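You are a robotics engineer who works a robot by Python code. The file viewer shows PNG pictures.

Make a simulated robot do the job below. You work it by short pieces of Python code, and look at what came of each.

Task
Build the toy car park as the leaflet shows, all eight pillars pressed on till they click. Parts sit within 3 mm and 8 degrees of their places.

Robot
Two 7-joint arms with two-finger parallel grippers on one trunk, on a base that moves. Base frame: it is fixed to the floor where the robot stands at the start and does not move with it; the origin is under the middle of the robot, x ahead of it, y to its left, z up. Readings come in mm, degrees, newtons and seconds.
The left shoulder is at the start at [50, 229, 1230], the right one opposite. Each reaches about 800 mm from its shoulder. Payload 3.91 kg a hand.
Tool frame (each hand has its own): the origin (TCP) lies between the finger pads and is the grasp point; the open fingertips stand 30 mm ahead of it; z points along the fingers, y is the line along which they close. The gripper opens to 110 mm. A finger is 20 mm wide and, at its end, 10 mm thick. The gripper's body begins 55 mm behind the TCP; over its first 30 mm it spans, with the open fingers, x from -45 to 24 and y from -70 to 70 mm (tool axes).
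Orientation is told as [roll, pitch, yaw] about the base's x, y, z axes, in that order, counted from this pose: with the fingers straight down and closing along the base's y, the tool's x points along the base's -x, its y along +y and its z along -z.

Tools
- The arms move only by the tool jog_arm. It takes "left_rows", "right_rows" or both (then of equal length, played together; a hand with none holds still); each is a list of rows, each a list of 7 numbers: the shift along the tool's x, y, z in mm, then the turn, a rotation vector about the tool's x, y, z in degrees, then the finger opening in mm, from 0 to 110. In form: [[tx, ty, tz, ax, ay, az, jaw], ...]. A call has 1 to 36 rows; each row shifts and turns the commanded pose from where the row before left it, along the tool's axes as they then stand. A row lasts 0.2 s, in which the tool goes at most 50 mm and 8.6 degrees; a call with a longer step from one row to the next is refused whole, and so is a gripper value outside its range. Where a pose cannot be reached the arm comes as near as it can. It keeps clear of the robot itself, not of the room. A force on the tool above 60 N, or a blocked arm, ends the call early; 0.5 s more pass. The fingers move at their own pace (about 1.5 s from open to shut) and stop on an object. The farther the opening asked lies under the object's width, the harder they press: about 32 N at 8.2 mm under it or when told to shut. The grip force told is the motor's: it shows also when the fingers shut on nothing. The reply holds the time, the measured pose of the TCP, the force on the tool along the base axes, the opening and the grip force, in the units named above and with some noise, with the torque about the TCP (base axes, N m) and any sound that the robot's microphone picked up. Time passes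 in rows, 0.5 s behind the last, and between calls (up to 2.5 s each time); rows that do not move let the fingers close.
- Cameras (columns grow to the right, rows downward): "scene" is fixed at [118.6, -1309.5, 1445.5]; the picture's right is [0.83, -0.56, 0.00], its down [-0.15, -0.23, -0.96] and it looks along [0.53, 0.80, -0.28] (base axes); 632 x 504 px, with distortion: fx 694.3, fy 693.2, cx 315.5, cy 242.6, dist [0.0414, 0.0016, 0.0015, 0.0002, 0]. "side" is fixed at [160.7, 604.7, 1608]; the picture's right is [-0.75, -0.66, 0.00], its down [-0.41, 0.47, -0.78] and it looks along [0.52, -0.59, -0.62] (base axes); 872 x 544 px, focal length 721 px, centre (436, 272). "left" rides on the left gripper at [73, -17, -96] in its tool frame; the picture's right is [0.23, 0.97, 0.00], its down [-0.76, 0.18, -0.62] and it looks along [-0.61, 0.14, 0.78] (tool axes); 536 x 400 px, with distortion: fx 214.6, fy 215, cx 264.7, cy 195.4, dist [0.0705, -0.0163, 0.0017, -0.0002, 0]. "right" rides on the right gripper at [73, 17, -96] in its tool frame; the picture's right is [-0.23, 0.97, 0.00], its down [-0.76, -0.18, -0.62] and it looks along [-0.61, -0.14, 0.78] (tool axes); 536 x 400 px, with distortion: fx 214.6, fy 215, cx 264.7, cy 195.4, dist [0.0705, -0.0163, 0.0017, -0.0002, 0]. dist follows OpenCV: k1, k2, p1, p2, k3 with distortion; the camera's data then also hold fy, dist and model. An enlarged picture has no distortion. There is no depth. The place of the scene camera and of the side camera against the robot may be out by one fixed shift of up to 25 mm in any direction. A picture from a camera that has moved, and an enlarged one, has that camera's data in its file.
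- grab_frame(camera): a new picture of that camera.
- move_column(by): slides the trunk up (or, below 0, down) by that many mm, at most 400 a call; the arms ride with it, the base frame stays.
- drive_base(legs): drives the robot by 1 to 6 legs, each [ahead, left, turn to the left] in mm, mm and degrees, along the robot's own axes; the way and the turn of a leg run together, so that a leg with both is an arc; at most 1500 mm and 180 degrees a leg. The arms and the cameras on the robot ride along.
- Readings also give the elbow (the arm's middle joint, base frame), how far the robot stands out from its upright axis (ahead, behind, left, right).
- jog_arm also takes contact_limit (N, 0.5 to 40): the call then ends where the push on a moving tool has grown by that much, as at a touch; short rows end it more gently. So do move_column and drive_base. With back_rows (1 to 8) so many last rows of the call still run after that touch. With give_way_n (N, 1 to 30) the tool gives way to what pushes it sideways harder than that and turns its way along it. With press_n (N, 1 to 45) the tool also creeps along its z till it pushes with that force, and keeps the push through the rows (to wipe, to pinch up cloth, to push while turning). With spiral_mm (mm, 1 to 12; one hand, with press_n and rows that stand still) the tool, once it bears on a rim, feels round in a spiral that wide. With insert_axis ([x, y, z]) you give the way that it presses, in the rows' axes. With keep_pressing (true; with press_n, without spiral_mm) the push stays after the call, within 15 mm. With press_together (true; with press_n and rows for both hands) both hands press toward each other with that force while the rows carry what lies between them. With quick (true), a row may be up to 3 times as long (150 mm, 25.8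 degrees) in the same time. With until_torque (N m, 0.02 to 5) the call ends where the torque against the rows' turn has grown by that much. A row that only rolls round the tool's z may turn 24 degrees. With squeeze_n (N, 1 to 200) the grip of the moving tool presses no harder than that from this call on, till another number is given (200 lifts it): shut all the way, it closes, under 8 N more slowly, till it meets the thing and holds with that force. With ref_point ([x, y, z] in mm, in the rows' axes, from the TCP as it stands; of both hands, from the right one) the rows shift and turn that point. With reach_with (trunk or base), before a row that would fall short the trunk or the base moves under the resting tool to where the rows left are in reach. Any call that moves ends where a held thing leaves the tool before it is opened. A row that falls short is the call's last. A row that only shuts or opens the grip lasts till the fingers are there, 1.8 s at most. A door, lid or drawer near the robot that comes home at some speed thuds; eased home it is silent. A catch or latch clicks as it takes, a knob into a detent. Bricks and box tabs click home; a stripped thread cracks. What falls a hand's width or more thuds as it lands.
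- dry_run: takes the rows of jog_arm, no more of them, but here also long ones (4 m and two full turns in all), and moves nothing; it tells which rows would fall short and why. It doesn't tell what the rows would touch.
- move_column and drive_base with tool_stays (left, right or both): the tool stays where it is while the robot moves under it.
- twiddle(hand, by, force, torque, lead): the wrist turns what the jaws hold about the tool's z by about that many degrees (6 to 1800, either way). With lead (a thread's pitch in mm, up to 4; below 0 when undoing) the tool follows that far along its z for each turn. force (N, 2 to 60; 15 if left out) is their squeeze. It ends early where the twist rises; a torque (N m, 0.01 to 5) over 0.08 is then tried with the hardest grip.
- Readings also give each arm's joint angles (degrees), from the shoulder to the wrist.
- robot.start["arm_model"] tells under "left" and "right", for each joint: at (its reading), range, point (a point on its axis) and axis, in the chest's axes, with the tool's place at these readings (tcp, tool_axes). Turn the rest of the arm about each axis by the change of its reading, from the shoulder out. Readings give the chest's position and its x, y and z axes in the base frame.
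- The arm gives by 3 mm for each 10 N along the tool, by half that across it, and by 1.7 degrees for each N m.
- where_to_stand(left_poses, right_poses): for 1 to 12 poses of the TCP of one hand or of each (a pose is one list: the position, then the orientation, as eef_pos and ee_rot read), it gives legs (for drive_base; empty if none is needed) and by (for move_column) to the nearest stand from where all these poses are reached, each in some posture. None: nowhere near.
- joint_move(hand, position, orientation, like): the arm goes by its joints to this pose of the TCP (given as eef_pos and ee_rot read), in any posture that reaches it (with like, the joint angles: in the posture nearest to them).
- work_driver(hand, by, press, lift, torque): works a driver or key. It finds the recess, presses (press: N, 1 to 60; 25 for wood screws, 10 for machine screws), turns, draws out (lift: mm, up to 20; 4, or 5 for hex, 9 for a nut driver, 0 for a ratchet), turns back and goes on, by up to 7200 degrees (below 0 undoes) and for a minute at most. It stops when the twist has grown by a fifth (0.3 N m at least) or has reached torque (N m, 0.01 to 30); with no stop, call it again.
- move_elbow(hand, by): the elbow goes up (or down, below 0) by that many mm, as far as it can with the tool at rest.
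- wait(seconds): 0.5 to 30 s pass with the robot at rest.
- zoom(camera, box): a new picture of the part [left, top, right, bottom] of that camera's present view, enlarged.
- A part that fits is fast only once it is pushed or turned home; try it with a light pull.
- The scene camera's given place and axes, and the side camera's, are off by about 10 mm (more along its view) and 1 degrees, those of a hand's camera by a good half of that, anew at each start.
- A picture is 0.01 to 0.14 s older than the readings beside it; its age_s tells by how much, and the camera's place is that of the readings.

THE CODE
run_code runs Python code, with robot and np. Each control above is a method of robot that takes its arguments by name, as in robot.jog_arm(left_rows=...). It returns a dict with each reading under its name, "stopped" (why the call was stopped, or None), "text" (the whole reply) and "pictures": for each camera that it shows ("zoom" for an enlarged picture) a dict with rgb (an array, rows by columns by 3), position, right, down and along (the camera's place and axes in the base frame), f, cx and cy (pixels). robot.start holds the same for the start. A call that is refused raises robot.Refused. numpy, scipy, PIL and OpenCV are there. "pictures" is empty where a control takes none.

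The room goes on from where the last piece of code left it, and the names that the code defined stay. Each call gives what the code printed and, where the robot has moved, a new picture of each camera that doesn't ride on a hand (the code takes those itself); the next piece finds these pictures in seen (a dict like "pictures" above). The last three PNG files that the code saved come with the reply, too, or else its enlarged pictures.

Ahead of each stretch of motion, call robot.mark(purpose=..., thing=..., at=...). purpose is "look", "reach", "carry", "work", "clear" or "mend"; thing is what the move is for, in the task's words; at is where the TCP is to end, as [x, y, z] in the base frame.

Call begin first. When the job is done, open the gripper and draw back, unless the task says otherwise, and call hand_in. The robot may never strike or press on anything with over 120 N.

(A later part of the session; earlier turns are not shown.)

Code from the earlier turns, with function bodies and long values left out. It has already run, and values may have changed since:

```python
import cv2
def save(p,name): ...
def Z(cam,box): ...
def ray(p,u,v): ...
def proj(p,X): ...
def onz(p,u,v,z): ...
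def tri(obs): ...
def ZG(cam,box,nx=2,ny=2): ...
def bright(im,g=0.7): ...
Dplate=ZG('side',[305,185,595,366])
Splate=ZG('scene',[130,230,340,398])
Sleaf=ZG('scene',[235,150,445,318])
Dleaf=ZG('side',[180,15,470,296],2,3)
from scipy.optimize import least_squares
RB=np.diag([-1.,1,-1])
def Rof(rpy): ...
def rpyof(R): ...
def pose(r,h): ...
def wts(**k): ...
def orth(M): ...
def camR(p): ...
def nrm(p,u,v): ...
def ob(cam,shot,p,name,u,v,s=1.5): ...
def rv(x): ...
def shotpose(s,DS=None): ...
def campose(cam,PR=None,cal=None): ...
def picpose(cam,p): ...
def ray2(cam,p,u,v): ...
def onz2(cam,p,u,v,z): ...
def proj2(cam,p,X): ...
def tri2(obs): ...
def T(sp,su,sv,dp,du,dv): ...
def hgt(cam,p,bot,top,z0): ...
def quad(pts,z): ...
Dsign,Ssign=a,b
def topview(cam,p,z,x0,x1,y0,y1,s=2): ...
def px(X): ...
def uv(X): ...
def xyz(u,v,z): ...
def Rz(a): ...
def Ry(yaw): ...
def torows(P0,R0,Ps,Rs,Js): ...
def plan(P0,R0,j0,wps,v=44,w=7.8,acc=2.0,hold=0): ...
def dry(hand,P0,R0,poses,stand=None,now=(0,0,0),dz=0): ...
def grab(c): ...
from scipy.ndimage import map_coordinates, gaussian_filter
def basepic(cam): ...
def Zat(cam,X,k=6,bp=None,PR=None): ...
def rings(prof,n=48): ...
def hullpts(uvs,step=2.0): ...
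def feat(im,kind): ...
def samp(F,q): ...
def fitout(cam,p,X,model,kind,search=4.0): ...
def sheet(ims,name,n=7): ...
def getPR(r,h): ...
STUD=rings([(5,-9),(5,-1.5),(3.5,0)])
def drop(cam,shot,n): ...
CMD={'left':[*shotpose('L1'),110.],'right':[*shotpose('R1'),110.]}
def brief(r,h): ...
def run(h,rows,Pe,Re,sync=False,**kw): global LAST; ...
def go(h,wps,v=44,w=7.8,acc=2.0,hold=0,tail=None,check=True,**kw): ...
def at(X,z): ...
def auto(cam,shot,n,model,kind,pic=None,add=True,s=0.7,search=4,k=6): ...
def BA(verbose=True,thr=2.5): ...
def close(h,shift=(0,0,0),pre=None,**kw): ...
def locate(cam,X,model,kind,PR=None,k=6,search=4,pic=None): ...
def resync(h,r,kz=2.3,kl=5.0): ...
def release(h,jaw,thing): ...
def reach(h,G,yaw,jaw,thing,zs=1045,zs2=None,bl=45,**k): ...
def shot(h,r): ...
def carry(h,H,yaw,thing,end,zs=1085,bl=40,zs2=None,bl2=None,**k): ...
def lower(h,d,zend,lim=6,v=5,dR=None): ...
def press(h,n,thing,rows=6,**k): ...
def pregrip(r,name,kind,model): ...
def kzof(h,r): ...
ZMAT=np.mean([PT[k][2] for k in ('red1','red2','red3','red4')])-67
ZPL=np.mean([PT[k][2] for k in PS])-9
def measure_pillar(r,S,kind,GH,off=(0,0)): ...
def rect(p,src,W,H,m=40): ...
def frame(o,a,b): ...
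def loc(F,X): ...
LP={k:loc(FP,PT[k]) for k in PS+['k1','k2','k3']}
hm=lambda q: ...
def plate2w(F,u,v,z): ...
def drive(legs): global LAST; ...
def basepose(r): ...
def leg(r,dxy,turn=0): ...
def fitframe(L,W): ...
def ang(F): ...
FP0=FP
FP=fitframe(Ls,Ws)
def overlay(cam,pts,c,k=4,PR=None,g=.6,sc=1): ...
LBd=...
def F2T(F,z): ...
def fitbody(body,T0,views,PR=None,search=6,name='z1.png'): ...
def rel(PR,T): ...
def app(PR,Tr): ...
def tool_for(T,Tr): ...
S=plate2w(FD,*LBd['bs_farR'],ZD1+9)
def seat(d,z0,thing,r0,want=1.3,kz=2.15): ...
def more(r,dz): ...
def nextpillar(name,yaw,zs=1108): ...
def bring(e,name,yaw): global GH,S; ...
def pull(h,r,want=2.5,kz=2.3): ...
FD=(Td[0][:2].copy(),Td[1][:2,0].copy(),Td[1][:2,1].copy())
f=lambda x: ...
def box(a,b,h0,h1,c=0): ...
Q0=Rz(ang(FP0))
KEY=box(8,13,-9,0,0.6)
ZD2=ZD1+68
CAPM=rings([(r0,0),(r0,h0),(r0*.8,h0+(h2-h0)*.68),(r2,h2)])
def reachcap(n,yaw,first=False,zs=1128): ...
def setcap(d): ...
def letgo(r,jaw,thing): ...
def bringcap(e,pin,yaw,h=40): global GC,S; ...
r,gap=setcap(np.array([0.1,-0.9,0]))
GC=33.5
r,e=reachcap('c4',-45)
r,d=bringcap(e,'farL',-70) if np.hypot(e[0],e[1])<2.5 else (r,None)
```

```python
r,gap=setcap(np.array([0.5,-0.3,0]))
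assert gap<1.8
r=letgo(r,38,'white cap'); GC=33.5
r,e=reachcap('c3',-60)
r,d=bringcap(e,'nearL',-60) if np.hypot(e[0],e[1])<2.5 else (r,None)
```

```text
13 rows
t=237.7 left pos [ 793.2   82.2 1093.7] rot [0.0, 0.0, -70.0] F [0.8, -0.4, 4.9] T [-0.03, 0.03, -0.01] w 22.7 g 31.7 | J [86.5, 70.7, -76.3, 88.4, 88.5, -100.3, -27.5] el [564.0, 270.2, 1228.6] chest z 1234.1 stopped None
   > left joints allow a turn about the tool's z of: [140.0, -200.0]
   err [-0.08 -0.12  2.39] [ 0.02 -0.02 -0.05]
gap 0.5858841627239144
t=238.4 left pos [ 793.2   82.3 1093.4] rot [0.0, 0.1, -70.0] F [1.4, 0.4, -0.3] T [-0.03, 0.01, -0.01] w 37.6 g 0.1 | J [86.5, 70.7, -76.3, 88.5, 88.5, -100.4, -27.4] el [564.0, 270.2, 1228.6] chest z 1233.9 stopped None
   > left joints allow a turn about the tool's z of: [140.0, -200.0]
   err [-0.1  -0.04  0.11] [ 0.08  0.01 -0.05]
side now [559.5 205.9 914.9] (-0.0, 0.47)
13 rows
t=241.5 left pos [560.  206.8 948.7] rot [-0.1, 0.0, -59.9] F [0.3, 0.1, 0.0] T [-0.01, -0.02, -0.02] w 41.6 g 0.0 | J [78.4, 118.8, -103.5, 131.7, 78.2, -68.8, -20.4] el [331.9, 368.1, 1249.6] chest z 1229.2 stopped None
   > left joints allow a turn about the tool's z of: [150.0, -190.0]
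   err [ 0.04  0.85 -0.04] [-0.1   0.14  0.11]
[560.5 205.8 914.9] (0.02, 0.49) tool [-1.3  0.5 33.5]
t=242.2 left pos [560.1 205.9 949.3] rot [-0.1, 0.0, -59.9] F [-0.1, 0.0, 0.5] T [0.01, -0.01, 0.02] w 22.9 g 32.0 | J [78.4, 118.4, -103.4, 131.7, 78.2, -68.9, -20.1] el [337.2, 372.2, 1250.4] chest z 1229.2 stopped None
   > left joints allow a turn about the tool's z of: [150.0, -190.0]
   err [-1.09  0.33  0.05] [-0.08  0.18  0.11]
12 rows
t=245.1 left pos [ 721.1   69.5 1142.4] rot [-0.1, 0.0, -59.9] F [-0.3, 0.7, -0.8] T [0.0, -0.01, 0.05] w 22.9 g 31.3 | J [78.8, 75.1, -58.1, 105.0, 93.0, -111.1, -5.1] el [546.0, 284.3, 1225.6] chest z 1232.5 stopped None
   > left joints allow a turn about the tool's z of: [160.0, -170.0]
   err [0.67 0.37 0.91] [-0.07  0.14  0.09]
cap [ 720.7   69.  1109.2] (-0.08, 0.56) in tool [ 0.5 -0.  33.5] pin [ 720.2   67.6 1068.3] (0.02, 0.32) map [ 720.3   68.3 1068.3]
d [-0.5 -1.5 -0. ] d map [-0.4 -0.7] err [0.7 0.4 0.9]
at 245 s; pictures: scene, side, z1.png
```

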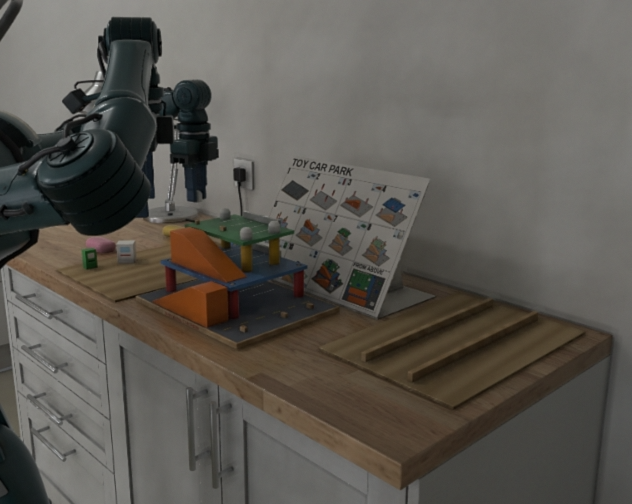

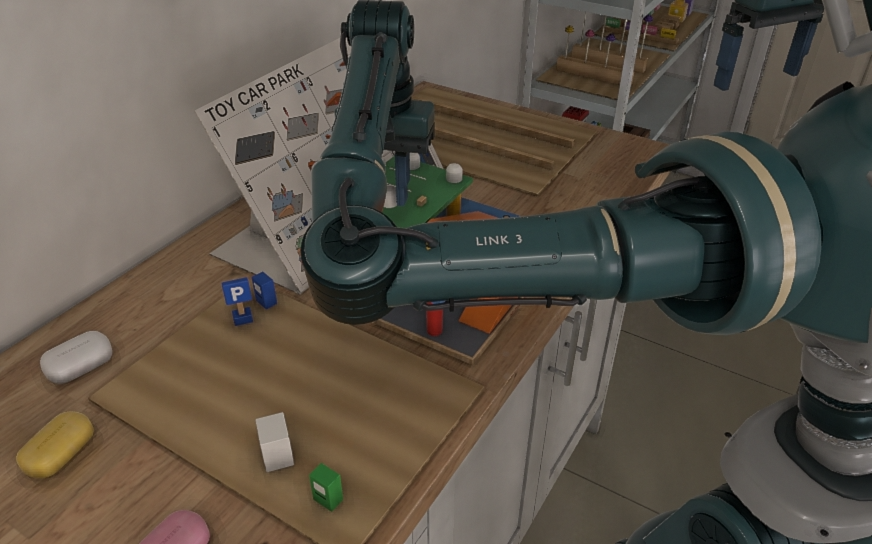

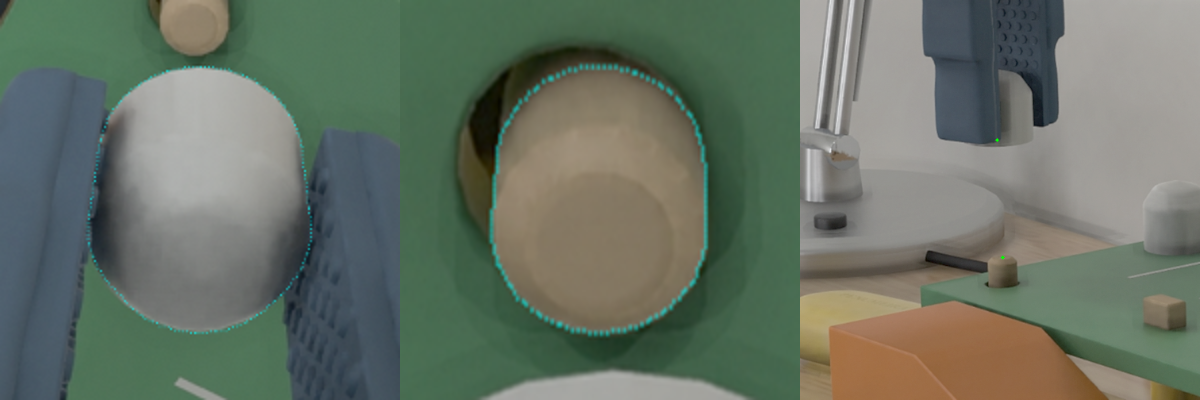

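```python
r,gap=setcap(np.array([-0.3,-1.0,0]))
def boxpts(a,b,h,z0=0): return np.array([[sx*a/2,sy*b/2,z] for sx in(1,-1) for sy in(1,-1) for z in (z0,z0+h)],float)
def fitbox(views,X,yaw,dims,kind,free_dims=True,z0=0,show=True):
    """views: list of (cam,pic). Box with long side a along yaw."""
    x=np.array([X[0],X[1],yaw,*dims],float); Fs=[gaussian_filter(feat(p['rgb'],kind),1.0) for c,p in views]
    def pts(x):
        d=x[3:6] if free_dims else dims
        return np.array([x[0],x[1],X[2]])+boxpts(*d,z0)@Rz(x[2]).T
    for it,W in enumerate((3,2,1.2,1.0)):
        E=[]
        for (c,p),F in zip(views,Fs):
            t,M=picpose(c,p); mmpx=((X-t)@M[:,2])/p['f']; q,N=hullpts(proj2(c,p,pts(x)),4)
            k=np.linspace(-1,1,61)*W/mmpx; dg=-np.gradient(samp(F,q[:,None]+k[None,:,None]*N[:,None]),axis=1)
            mx=dg.max(1,keepdims=True); wg=np.clip(dg-.5*mx,0,None); off=(wg*k).sum(1)/(wg.sum(1)+1e-12); w=np.clip(mx[:,0]/(np.median(mx)+1e-9),0,1)
            E.append((c,p,q+off[:,None]*N,N,w,mmpx))
        def res(y):
            o=[]
            for c,p,e_,N,w,mm in E:
                uvs=proj2(c,p,pts(y)); o.append(((e_*N).sum(1)-(N@uvs.T).max(1))*mm*w/0.15)
            return np.r_[np.concatenate(o),(y[3:6]-dims)/2]
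        x=least_squares(res,x,loss='cauchy').x
    ims=[]
    for c,p in views:
        v=bright(p['rgb'],.6).copy(); uvs=proj2(c,p,pts(x))
        for a in hullpts(uvs,4)[0]: cv2.circle(v,(int(round(a[0])),int(round(a[1]))),0,(0,255,255),-1)
        rr=int(np.abs(uvs-uvs.mean(0)).max()*1.3); ims.append(cv2.resize(cv2.getRectSubPix(v,(2*rr,2*rr),tuple(map(float,uvs.mean(0)))),(330,330)))
    print('box',x,'med res',np.median(np.abs(res(x)))*.15); return x,ims
ims=[]
X=np.array([649,341,ZMAT]); BO,i_=fitbox([('side',Zat('side',X+[0,0,25])),('scene',Zat('scene',X+[0,0,25]))],X,-29.3,(39,31,50),'white'); ims+=i_
X=np.array([561,340.5,ZMAT]); GM,i_=fitbox([('side',Zat('side',X+[0,0,25])),('scene',Zat('scene',X+[0,0,25]))],X,6.9,(27.5,19,45),'green'); ims+=i_
X=np.array([884,174,ZMAT]); BM,i_=fitbox([('side',Dsign),('scene',Ssign)],X,-6,(27.5,19,45),'blue'); ims+=i_
sheet(ims,'z2.png',6)
Dsg=Zat('side',np.array([875,200,955.])); save(bright(Dsg['rgb']),'z3.png')
```

```text
13 rows
t=247.9 left pos [ 721.3   68.3 1093.1] rot [0.0, 0.0, -59.9] F [1.6, -0.2, 2.6] T [-0.01, -0.01, -0.01] w 22.9 g 31.8 | J [72.3, 77.3, -60.5, 107.6, 90.2, -102.8, -5.6] el [538.2, 295.8, 1216.4] chest z 1232.6 stopped None
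   > left joints allow a turn about the tool's z of: [160.0, -170.0]
   err [1.24 0.94 1.73] [-0.07  0.1   0.05]
gap -0.06653251284637918
box [650.  339.5 -29.4  39.7  32.1  50.2] med res 0.039816906063979994
box [560.6 339.8   6.9  27.2  19.1  46.1] med res 0.07554455346651079
box [882.6 174.6  -6.   27.3  19.4  46. ] med res 0.04822240308821192
at 248 s; pictures: scene, side, z1.png, z2.png, z3.png
```

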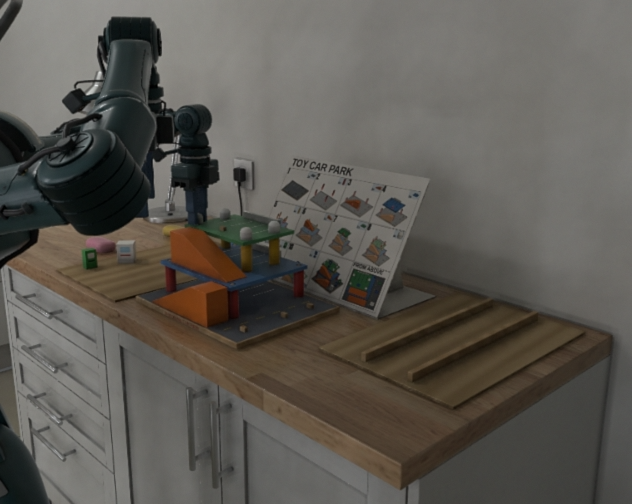

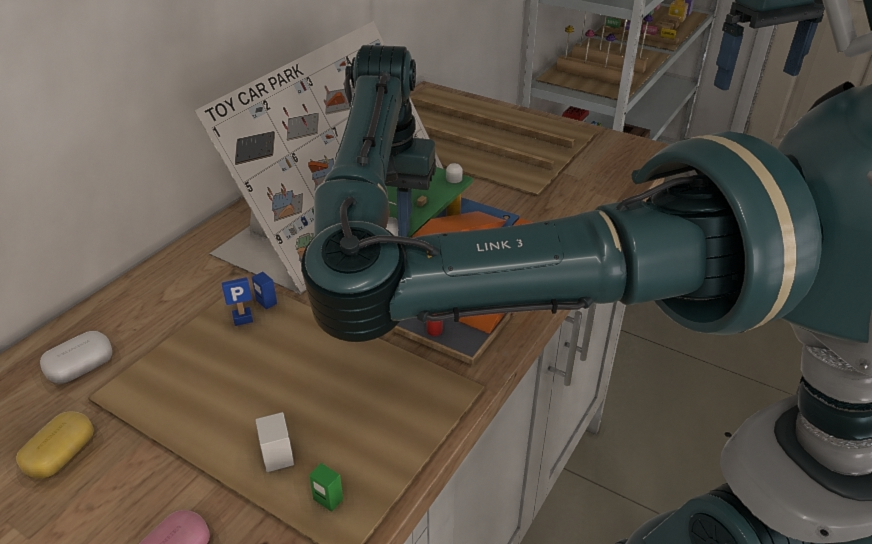

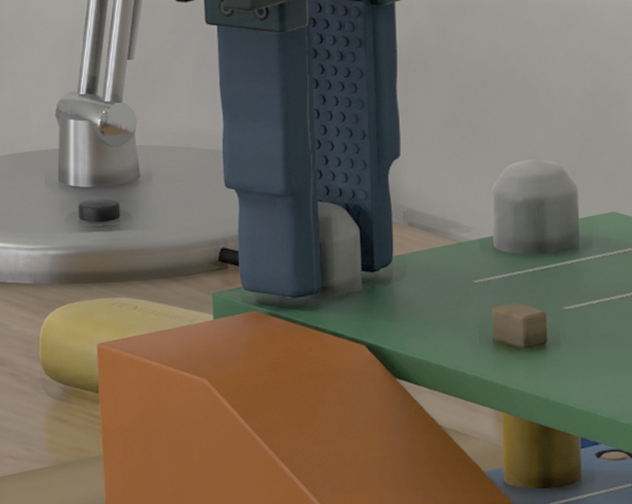

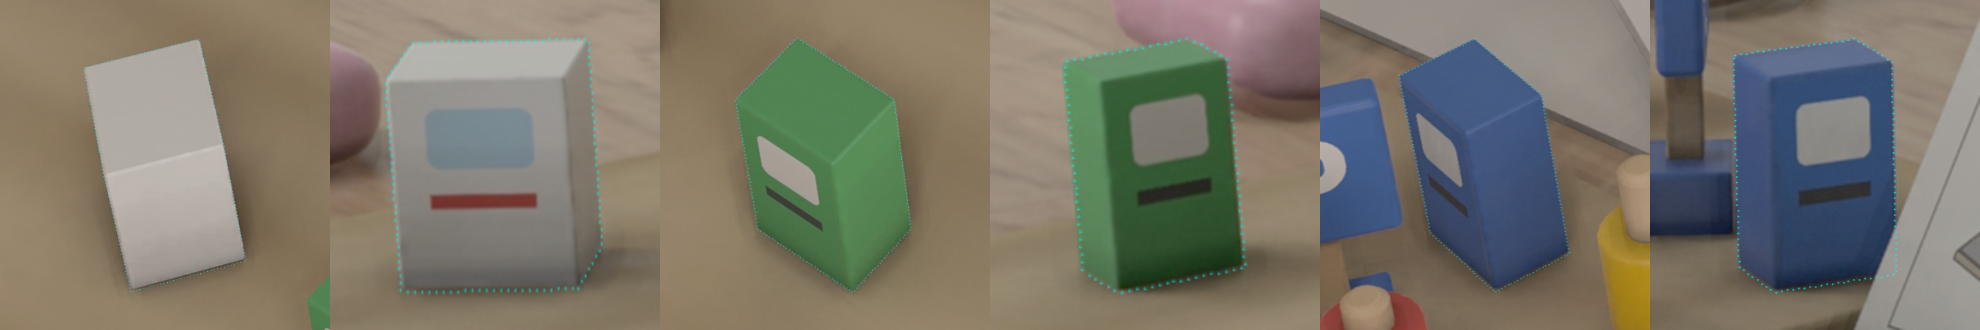

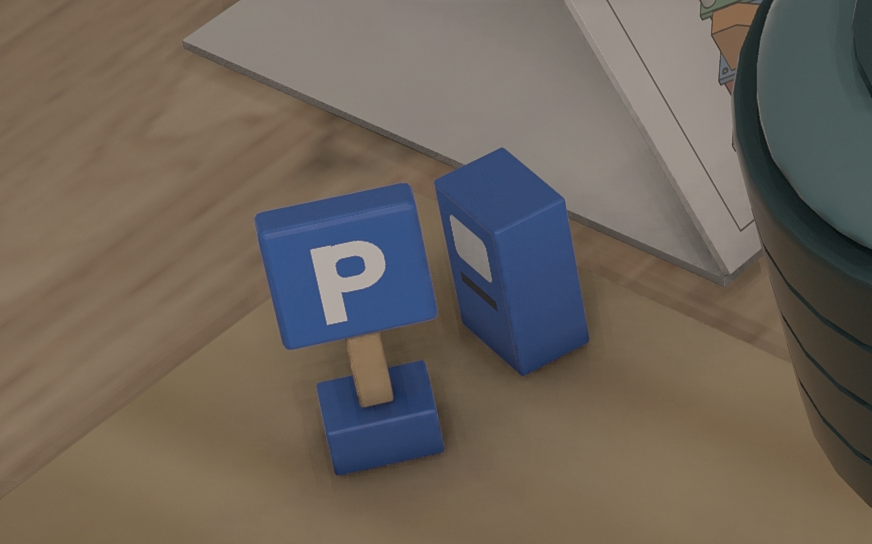

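```python
r=letgo(r,38,'white cap')
def reachbox(x,yaw,gz,jaw,thing,kind,zs=1128,zs2=None,wp0=None,R_=None,off=0):
    G=np.array([x[0],x[1],ZMAT+gz])+off; P,R,j=CMD['left']
    robot.mark(purpose='reach',thing=thing,at=G.tolist())
    wp=wp0 or [(at(P,zs+10),R,j,18)]
    r=go('left',wp+[(at(G,zs2 or zs-25),Ry(yaw) if R_ is None else R_,jaw,50),(G,None,None)]); P,R=r['PR']
    X=np.array([x[0],x[1],ZMAT]); y,ims=fitbox([('left',Zat('left',X+[0,0,25],k=2.6,PR=(P,R)))],X,x[2],tuple(x[3:6]),kind,free_dims=False)
    e=R.T@(np.array([y[0],y[1],ZMAT])-P); print('tool',e,'yaw',y[2]-rpyof(R)[2])
    sheet(ims+[cv2.resize(bright(grab('left')['rgb']),(330,330))],'z1.png',2); return r,e
r,e=reachbox(BO,BO[2],45,52,'booth','white')
```

```text
t=248.5 left pos [ 721.2   68.3 1093. ] rot [0.0, 0.0, -59.9] F [0.6, -0.1, 0.6] T [-0.04, 0.01, 0.01] w 37.8 g 0.2 | J [72.3, 77.4, -60.5, 107.6, 90.2, -102.9, -5.6] el [538.2, 295.8, 1216.4] chest z 1232.5 stopped None
   > left joints allow a turn about the tool's z of: [160.0, -170.0]
   err [ 1.18  0.94 -0.11] [-0.06  0.1   0.04]
13 rows
t=251.5 left pos [648.8 341.1 960. ] rot [0.0, 0.0, -29.4] F [-0.1, 0.3, 0.2] T [-0.04, -0.03, 0.03] w 51.9 g 0.1 | J [71.9, 112.4, -93.9, 97.8, 94.2, -68.7, -19.9] el [368.8, 368.2, 1256.9] chest z 1227.8 stopped None
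   > left joints allow a turn about the tool's z of: [150.0, -190.0]
   err [-0.28  1.1  -0.26] [ 0.01  0.07 -0.02]
box [650.6 339.8 -29.2  39.7  32.1  50.2] med res 0.08423429161720186
tool [-1.2 -0.2 44.7] yaw 0.19226083802099936
at 252 s; pictures: scene, side, z1.png
```

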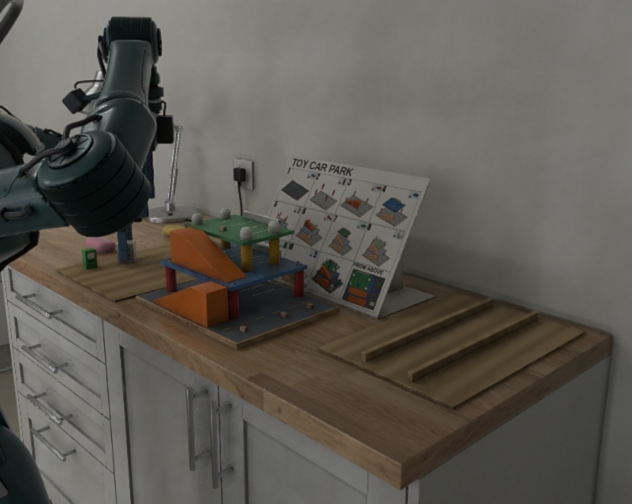

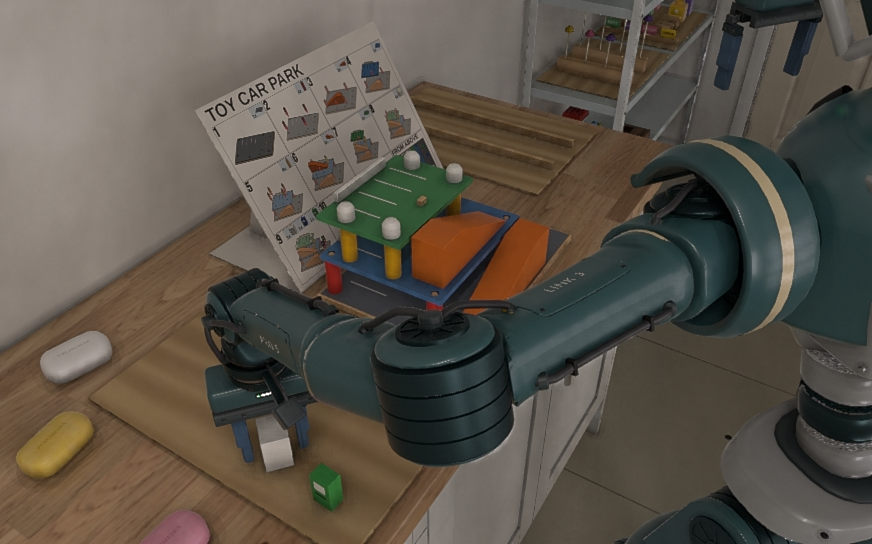

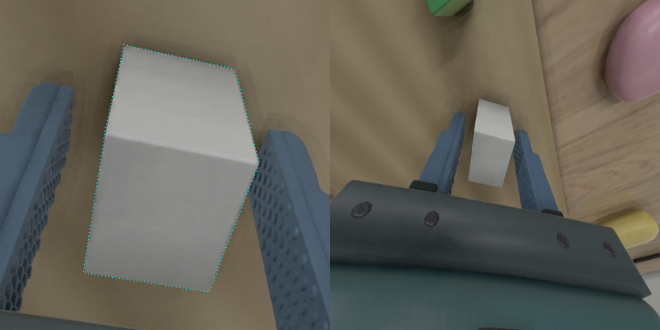

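```python
ims=[]
for k in ('k1','k2','k3'):
    X0=plate2w(FP0,*LP[k],ZPL+9); o=[]
    for c,p in (('side',Dplate),('scene',Splate)):
        cc,gr,e_,im,dm=fitout(c,p,X0,KEY@Q0.T,'wood',3); o.append((c,p,*cc)); ims.append(im)
    X,e_=tri2(o); print(k,loc(FP0,X),X[2],e_,round(gr,2)); LP[k]=loc(FP0,X)
    X1=plate2w(FP,*LP[k],ZPL+9); Xs,im,(p,c),q=locate('scene',X1,KEY@Rz(ang(FP)).T,'wood'); print('  now',c-proj2('scene',p,X1)[0],q); ims.append(im)
sheet(ims,'z2.png',9)
def bringbox(e,x,key,yaw,thing,kind,zs=1128,h=12,via=None,frame=None,z0=None):
    global GBX,S,EB,TT,RT
    F_=frame or FP; z0=z0 or ZPL
    r=close('left',(0,e[1],0),x[4]+8) if abs(e[1])>0.8 else close('left')
    EB=np.array([e[0],0,e[2]]); S=plate2w(F_,*key,z0); RT=Ry(yaw); TT=S-RT@EB; H=TT+[0,0,9+h]; P,R,j=CMD['left']
    robot.mark(purpose='carry',thing=thing,at=TT.tolist())
    r=go('left',[(at(P,zs+4),R,0,55)]+(via or [])+[(at(H,zs+4),RT,0,40),(H,None,0)])
    return r,checkbox(r,x,kind)
def checkbox(r,x,kind):
    P,R=r['PR']; X=P+R@EB; yw=rpyof(R)[2]
    y,i1=fitbox([('left',Zat('left',X+[0,0,25],k=2.6,PR=(P,R)))],X,yw,tuple(x[3:6]),kind,free_dims=False)
    print('in hand',R.T@(np.array([y[0],y[1],X[2]])-P),y[2]-yw)
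    pts=X+boxpts(*x[3:6])@Rz(yw).T; goal=at(S,X[2])+boxpts(*x[3:6])@RT.T*[1,1,-1]
    p,v=overlay('scene',goal,X+[0,0,12],k=8,sc=2)
    for q in proj2('scene',p,S+[0,0,9]+KEY@Rz(ang(FP)).T): cv2.circle(v,(int(round(q[0]*2+.5)),int(round(q[1]*2+.5))),1,(255,0,0),-1)
    save(v,'z1.png'); sheet(i1+[cv2.resize(bright(grab('left')['rgb']),(330,330))],'z3.png',2)
    d=(S-np.array([y[0],y[1],0]))*[1,1,0]; print('d',d,'height',X[2]-S[2],'yaw off',rpyof(RT)[2]-y[2]); return d
r,d=bringbox(e,BO,LP['k1'],ang(FP)-90,'booth','light')
```

```text
k1 [-115.9 -176.2] 932.524431631878 [0.0, 0.0] -0.11
  now [-0.5 -0.8] (-0.03, 0.14)
k2 [ -15.9 -176. ] 932.5935970908505 [0.1, 0.1] -0.02
  now [-0.  -0.6] (-0.06, 0.17)
k3 [  54.  -175.9] 932.6022079998793 [0.0, 0.0] -0.09
  now [ 0.3 -0.3] (-0.06, 0.15)
t=252.3 left pos [648.9 341.  960. ] rot [0.0, 0.0, -29.4] F [-0.1, -0.7, 0.2] T [0.01, -0.03, 0.02] w 31.2 g 31.8 | J [71.9, 112.4, -93.9, 97.9, 94.2, -68.7, -19.8] el [368.8, 368.2, 1256.9] chest z 1227.8 stopped None
   > left_mean force: [-0.02, -0.21, 0.15]
   > right_mean force: [-0.17, -0.09, 0.02]
   > left joints allow a turn about the tool's z of: [150.0, -190.0]
   err [-0.22  1.   -0.26] [ 0.02  0.06 -0.02]
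22 rows
t=257.2 left pos [ 673.  -221.7  988.6] rot [-0.2, -0.1, -79.2] F [0.2, 0.1, -1.7] T [-0.01, 0.02, -0.03] w 31.1 g 31.5 | J [79.5, 31.9, -85.2, 94.1, 81.4, -89.7, 7.7] el [636.0, 79.5, 1186.6] chest z 1231.8 stopped None
   > left joints allow a turn about the tool's z of: [180.0, -170.0]
   err [-0.79  0.01 -1.05] [-0.16  0.26  0.14]
box [ 673.1 -222.7  -79.2   39.7   32.1   50.2] med res 0.09925676707611804
in hand [-1.2  0.  44.7] 0.000348646603200109
d [1.  0.1 0. ] height 19.948547853862806 yaw off -0.1394088476895945
at 257 s; pictures: scene, side, z2.png, z1.png, z3.png
```

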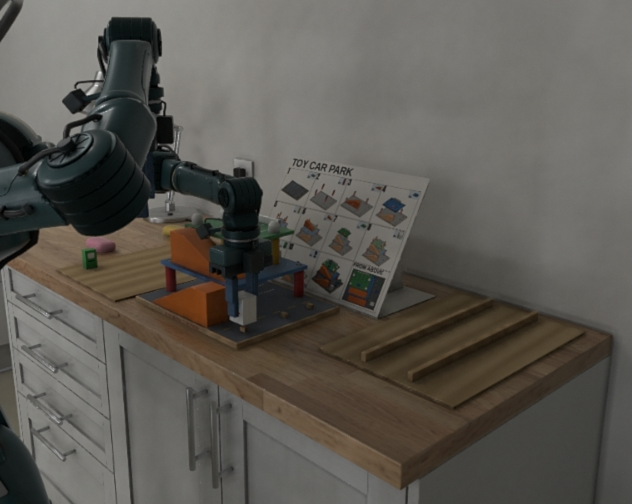

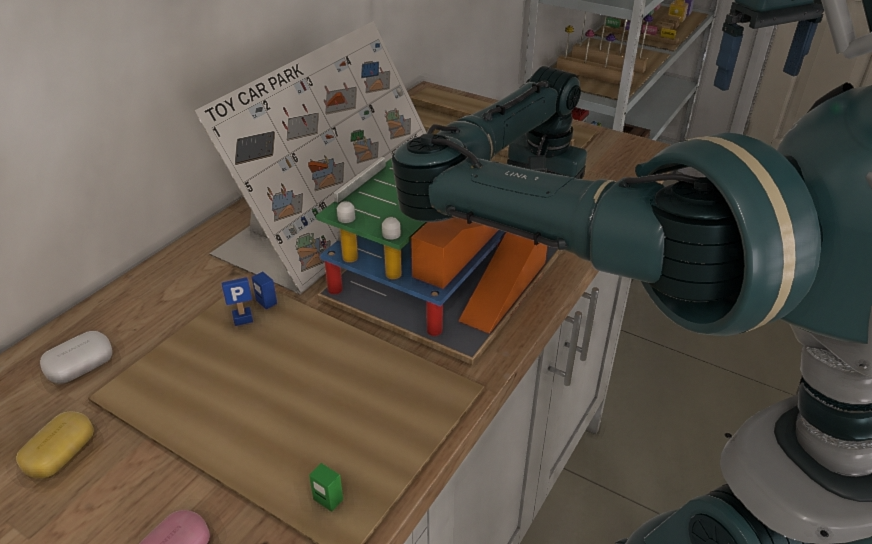

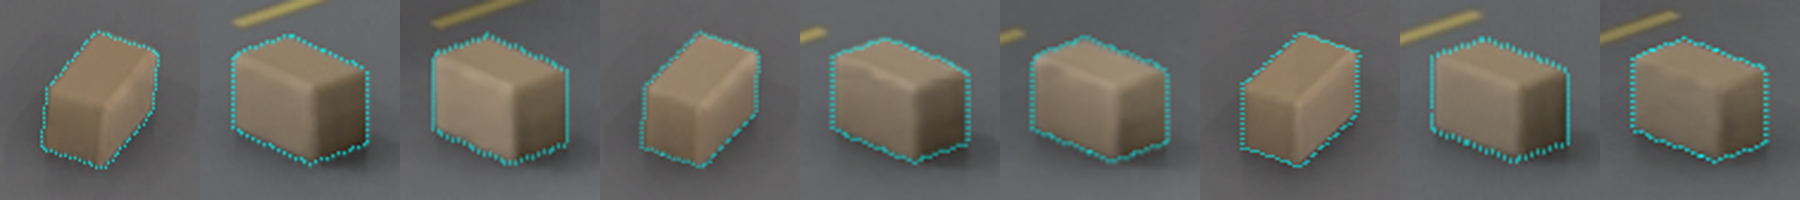

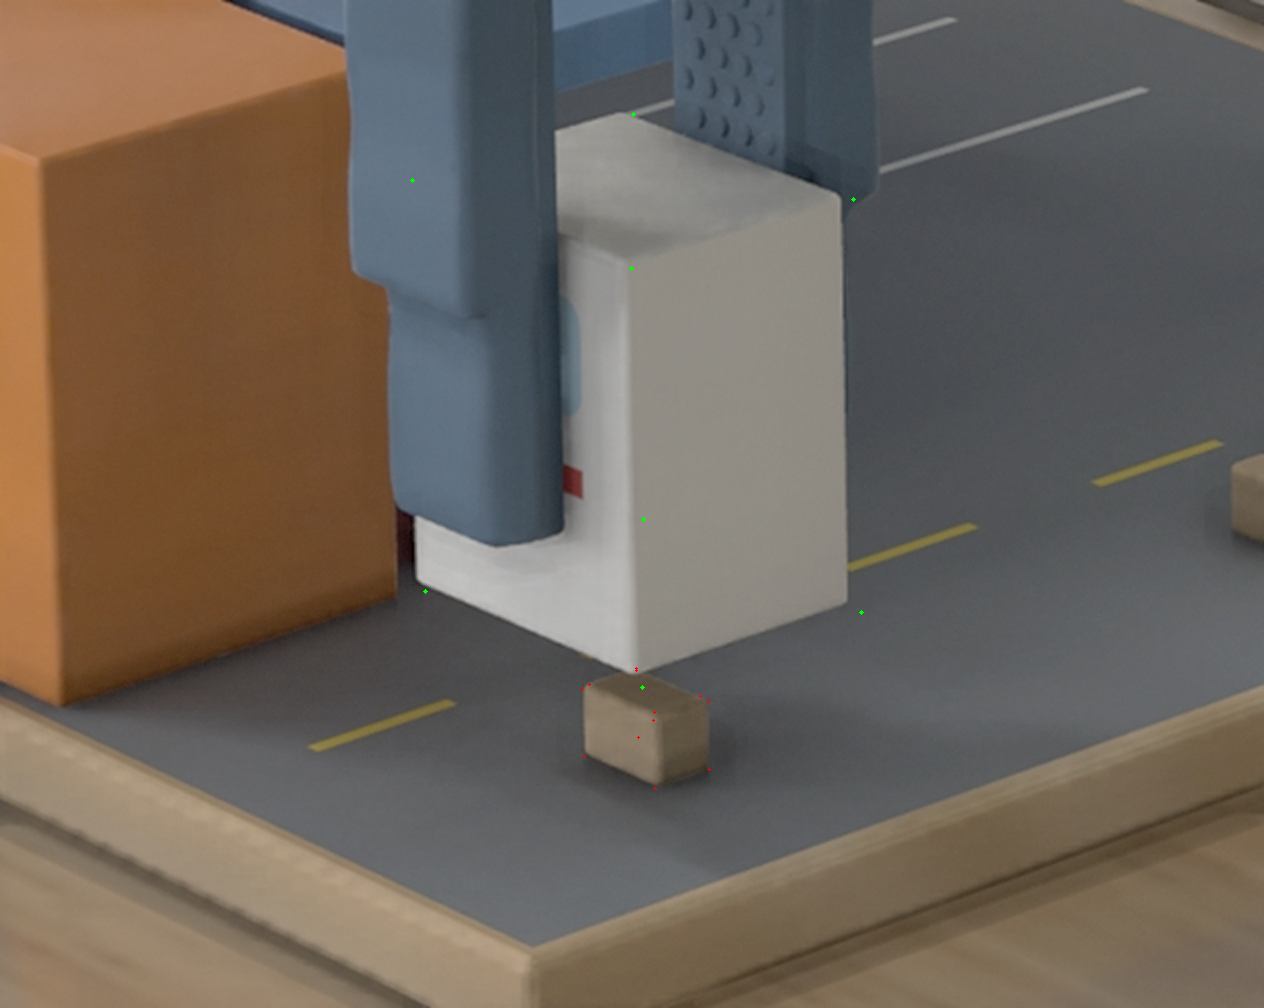

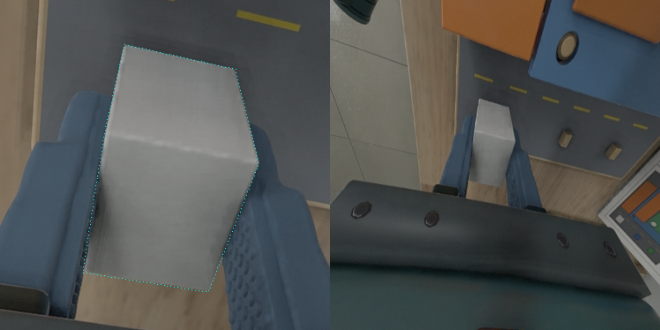

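```python
cs=[]
for k in ('k2','k3'):
    X1=plate2w(FP,*LP[k],ZPL+9); Xh,im,_,q=locate('left',X1,KEY@Rz(ang(FP)).T,'wood',r['PR']); print(k,Xh-X1,q); cs.append(Xh-X1)
d2=d+np.mean(cs,0)*0.7; print(d2)
def setbox(d,lim=6):
    r=lower('left',d,TT[2]-1.8,lim=lim,v=3.5); gap=r['PR'][0][2]-TT[2]; print('gap',gap,r['PR'][0]-TT)
    save(bright(Zat('scene',S+[0,0,20],k=7)['rgb']),'z1.png'); return r,gap
r,gap=setbox(d2+0.3*(r['PR'][0]-CMD['left'][0])*[1,1,0])
```

```text
k2 [-0.1 -0.4  0. ] (-0.07, 0.69)
k3 [-0.2 -0.3  0. ] (-0.15, 0.52)
[ 0.9 -0.1  0. ]
9 rows
t=259.2 left pos [ 674.6 -220.5  968.1] rot [-0.1, 0.0, -79.2] F [0.6, 0.3, 3.1] T [0.1, -0.05, 0.01] w 31.1 g 31.7 | J [77.5, 31.4, -86.1, 92.9, 79.5, -87.8, 7.2] el [637.1, 76.4, 1172.4] chest z 1231.9 stopped None
   > left joints allow a turn about the tool's z of: [180.0, -170.0]
   err [-0.56 -0.05  1.74] [-0.08  0.19  0.11]
gap -0.06240119235633301 [ 0.1 -0.2 -0.1]
at 259 s; pictures: scene, side, z1.png
```

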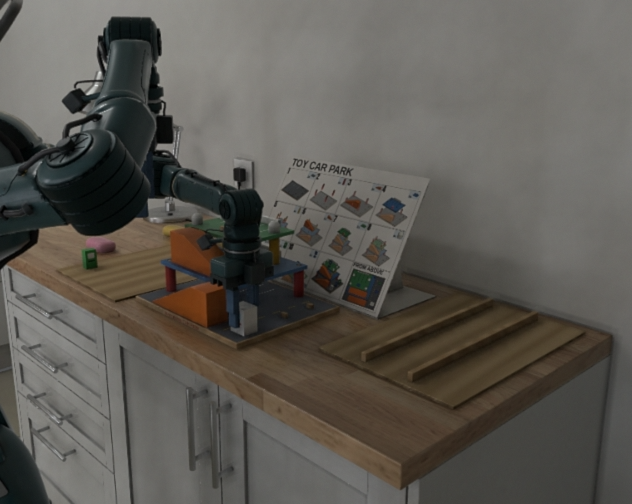

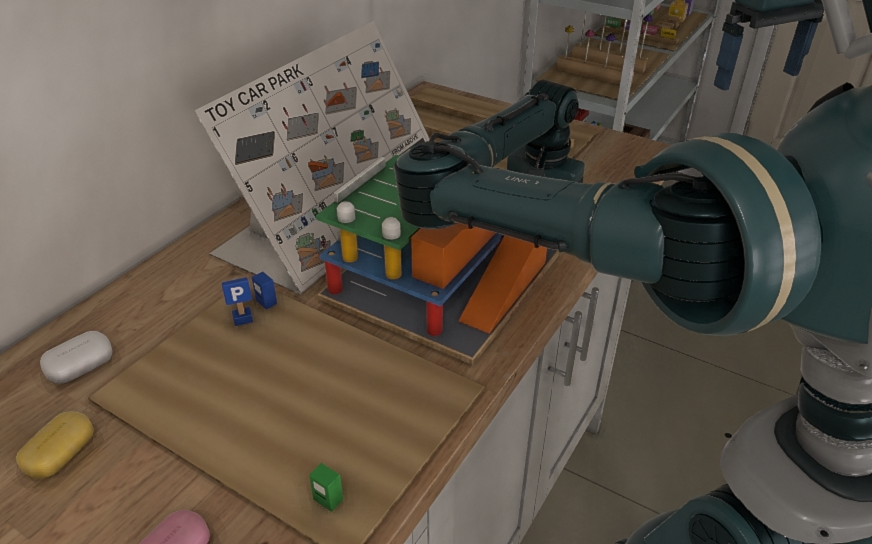

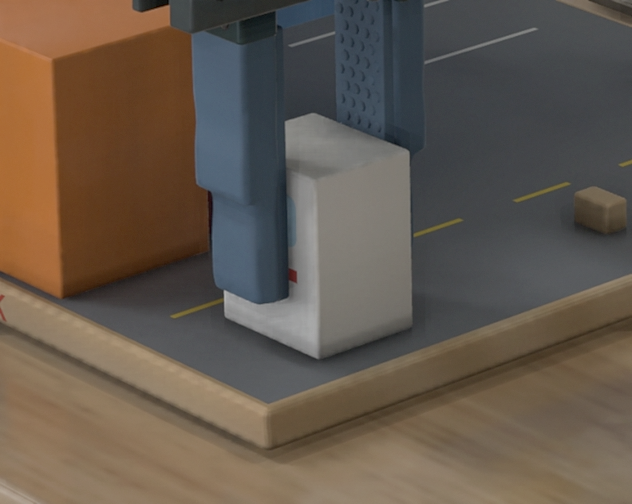

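```python
P,R=r['PR']
Sa=Z('scene',[130,150,330,310]); v=cv2.resize(bright(Sa['rgb'],.45),None,fx=2,fy=2,interpolation=cv2.INTER_CUBIC)
def dot(v,p,X,col,sc=2,cam='scene'):
    for q in proj2(cam,p,X): cv2.circle(v,(int(round(q[0]*sc+.5)),int(round(q[1]*sc+.5))),3,col,-1)
dot(v,Sa,np.array([P+R@[73,-17,-96]]),(255,0,0)); dot(v,Sa,np.array([P+R@[0,0,-190],r['left_elbow']]),(0,255,0))
dot(v,Sa,np.array([P+R@[x,y,-55] for x in (24,-24) for y in (70,-70)]),(255,255,0))
save(v,'z1.png'); t,M=campose('scene'); print('mm per px',((P-t)@M[:,2])/Sa['f']/2)
# leaflet's left edge and sign
print('leaf TL',T(Sleaf,338,32,Dleaf,104,552),'BL',T(Sleaf,63,718,Dleaf,717,1612))
for X in (T(Sleaf,338,32,Dleaf,104,552)[0],T(Sleaf,63,718,Dleaf,717,1612)[0],T(Sleaf,1170,172,Dleaf,1139,36)[0]): print(uv(X),X[2])
X=np.array([874,216,ZMAT]); 
print([onz2('side',Dsg,*q,ZMAT) for q in [(335,475),(444,453)]], hgt('side',Dsg,(335,475),(329,432),ZMAT))
```

```text
mm per px 0.29053765156502787
leaf TL (array([1010.9,  150.7, 1174.3]), [0.0, 0.0]) BL (array([863.8, 125.2, 914.1]), [0.3, 0.3])
[1021.6  -30.2] 1174.3386457602046
[872.4 -29.3] 914.1246723015407
[1019.8 -449.6] 1173.7376522331679
[array([875.3, 237. , 914.9]), array([862.3, 214.9, 914.9])] 928.3859418323399
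at 259 s; pictures: z1.png
```

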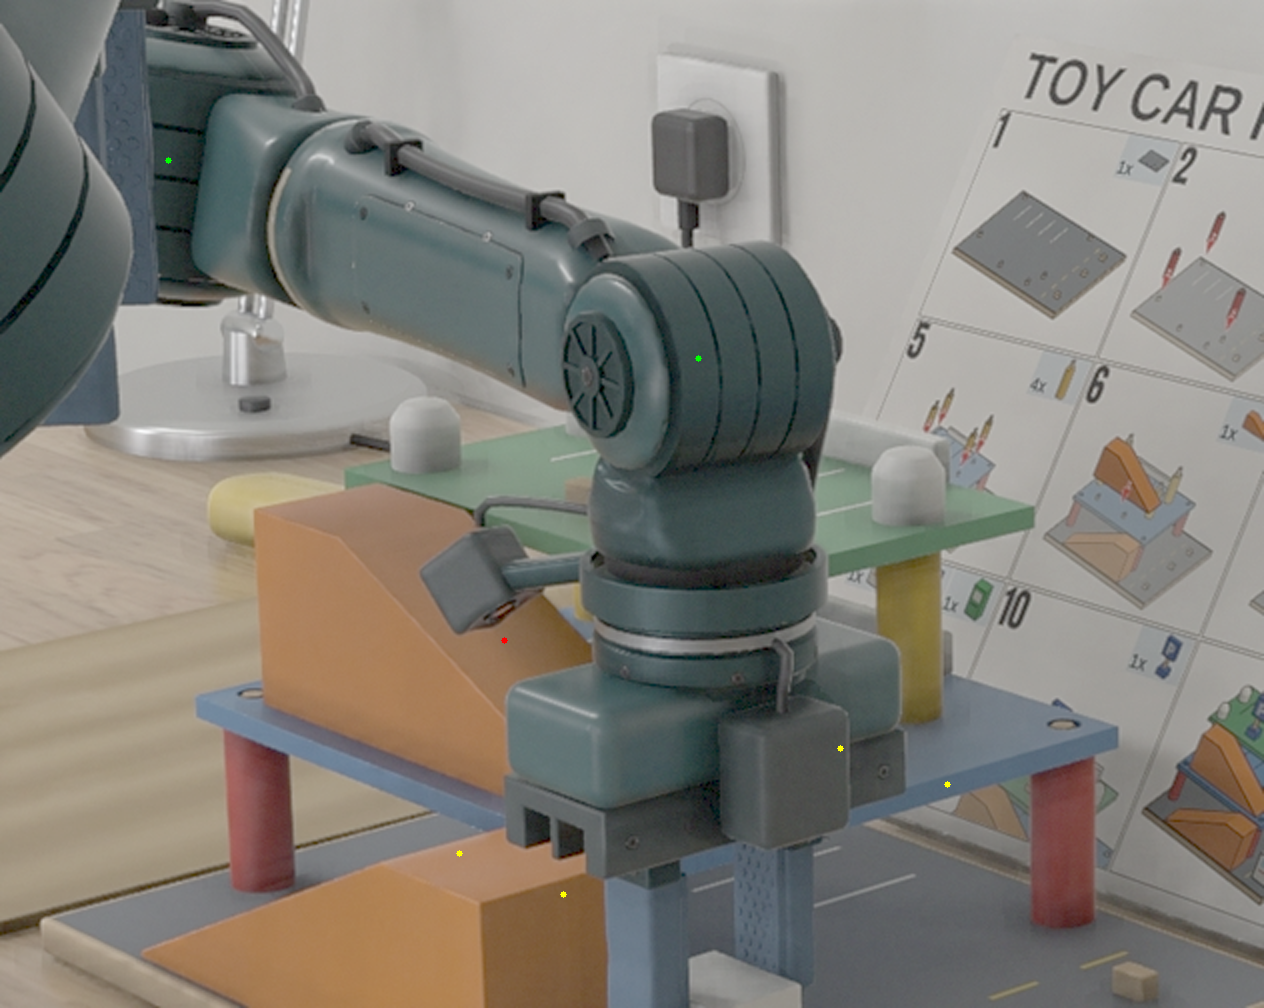

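```python
GZ=57.
ofb=4*Rz(BM[2])[:,0]
Gb=np.array([BM[0],BM[1],ZMAT+GZ])+ofb; Gg=np.array([GM[0],GM[1],ZMAT+GZ]); YM=ang(FP)+90
K2=plate2w(FP,*LP['k2'],ZPL+GZ); K3=plate2w(FP,*LP['k3'],ZPL+GZ); P,R,j=CMD['left']
print(dry('left',P,R,[(at(P,1130),R),(at(Gb,1130),BM[2]),(Gb,BM[2]),(at(Gb,1158),BM[2]),(at(K2,1158),YM),(K2,YM),(at(K2,1130),YM),(at(Gg,1120),GM[2]),(Gg,GM[2]),(at(Gg,1158),GM[2]),(at(K3,1158),YM),(K3,YM)]))
```

```text
every row is in reach
at 259 s; pictures: scene, side
```

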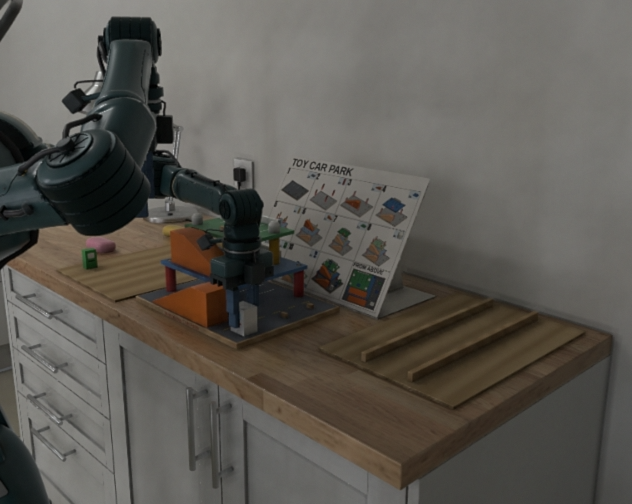

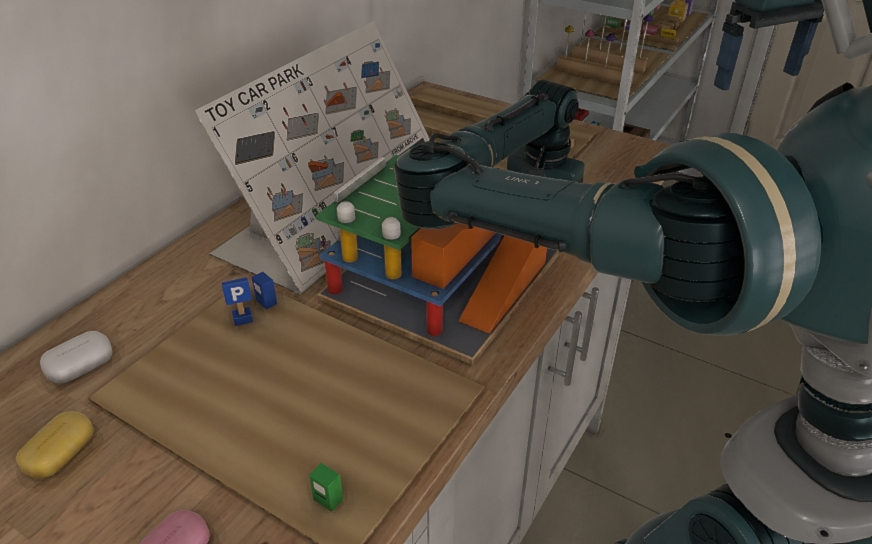

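```python
r=letgo(r,46,'booth'); P,R,j=CMD['left']
robot.mark(purpose='reach',thing='blue machine',at=Gb.tolist())
r=go('left',[(at(P,1135),R,46,45),(at(Gb,1135),Ry(BM[2]),27,35),(at(Gb,1032),None,None)])
P,R=r['PR']; X=np.array([BM[0],BM[1],ZMAT])
Lb=Zat('left',X+[0,18,40],k=3,PR=(P,R)); v=cv2.resize(bright(Lb['rgb']),None,fx=2,fy=2,interpolation=cv2.INTER_CUBIC)
dot(v,Lb,X+boxpts(*BM[3:6])@Rz(BM[2]).T,(0,255,0),cam='left'); save(v,'z1.png')
```

```text
t=260.2 left pos [ 673.7 -221.3  968.5] rot [0.0, 0.0, -79.6] F [-0.3, 0.7, -0.4] T [-0.01, -0.02, 0.01] w 46.2 g 0.0 | J [77.5, 31.5, -86.2, 93.2, 79.3, -87.8, 7.0] el [637.1, 76.4, 1172.4] chest z 1231.8 stopped None
   > left joints allow a turn about the tool's z of: [180.0, -170.0]
   err [-0.8  -0.04 -0.01] [ 0.01  0.06 -0.25]
18 rows
t=264.4 left pos [ 887.2  173.7 1032.1] rot [0.1, 0.0, -6.1] F [-0.1, -0.8, 0.2] T [-0.01, -0.01, -0.02] w 26.4 g 0.1 | J [83.7, 62.2, -80.9, 52.2, 85.4, -90.9, 8.8] el [591.9, 232.1, 1220.6] chest z 1233.4 stopped None
   > left joints allow a turn about the tool's z of: [180.0, -160.0]
   err [ 0.06 -0.52 -0.06] [ 0.08 -0.07 -0.14]
at 264 s; pictures: scene, side, z1.png
```

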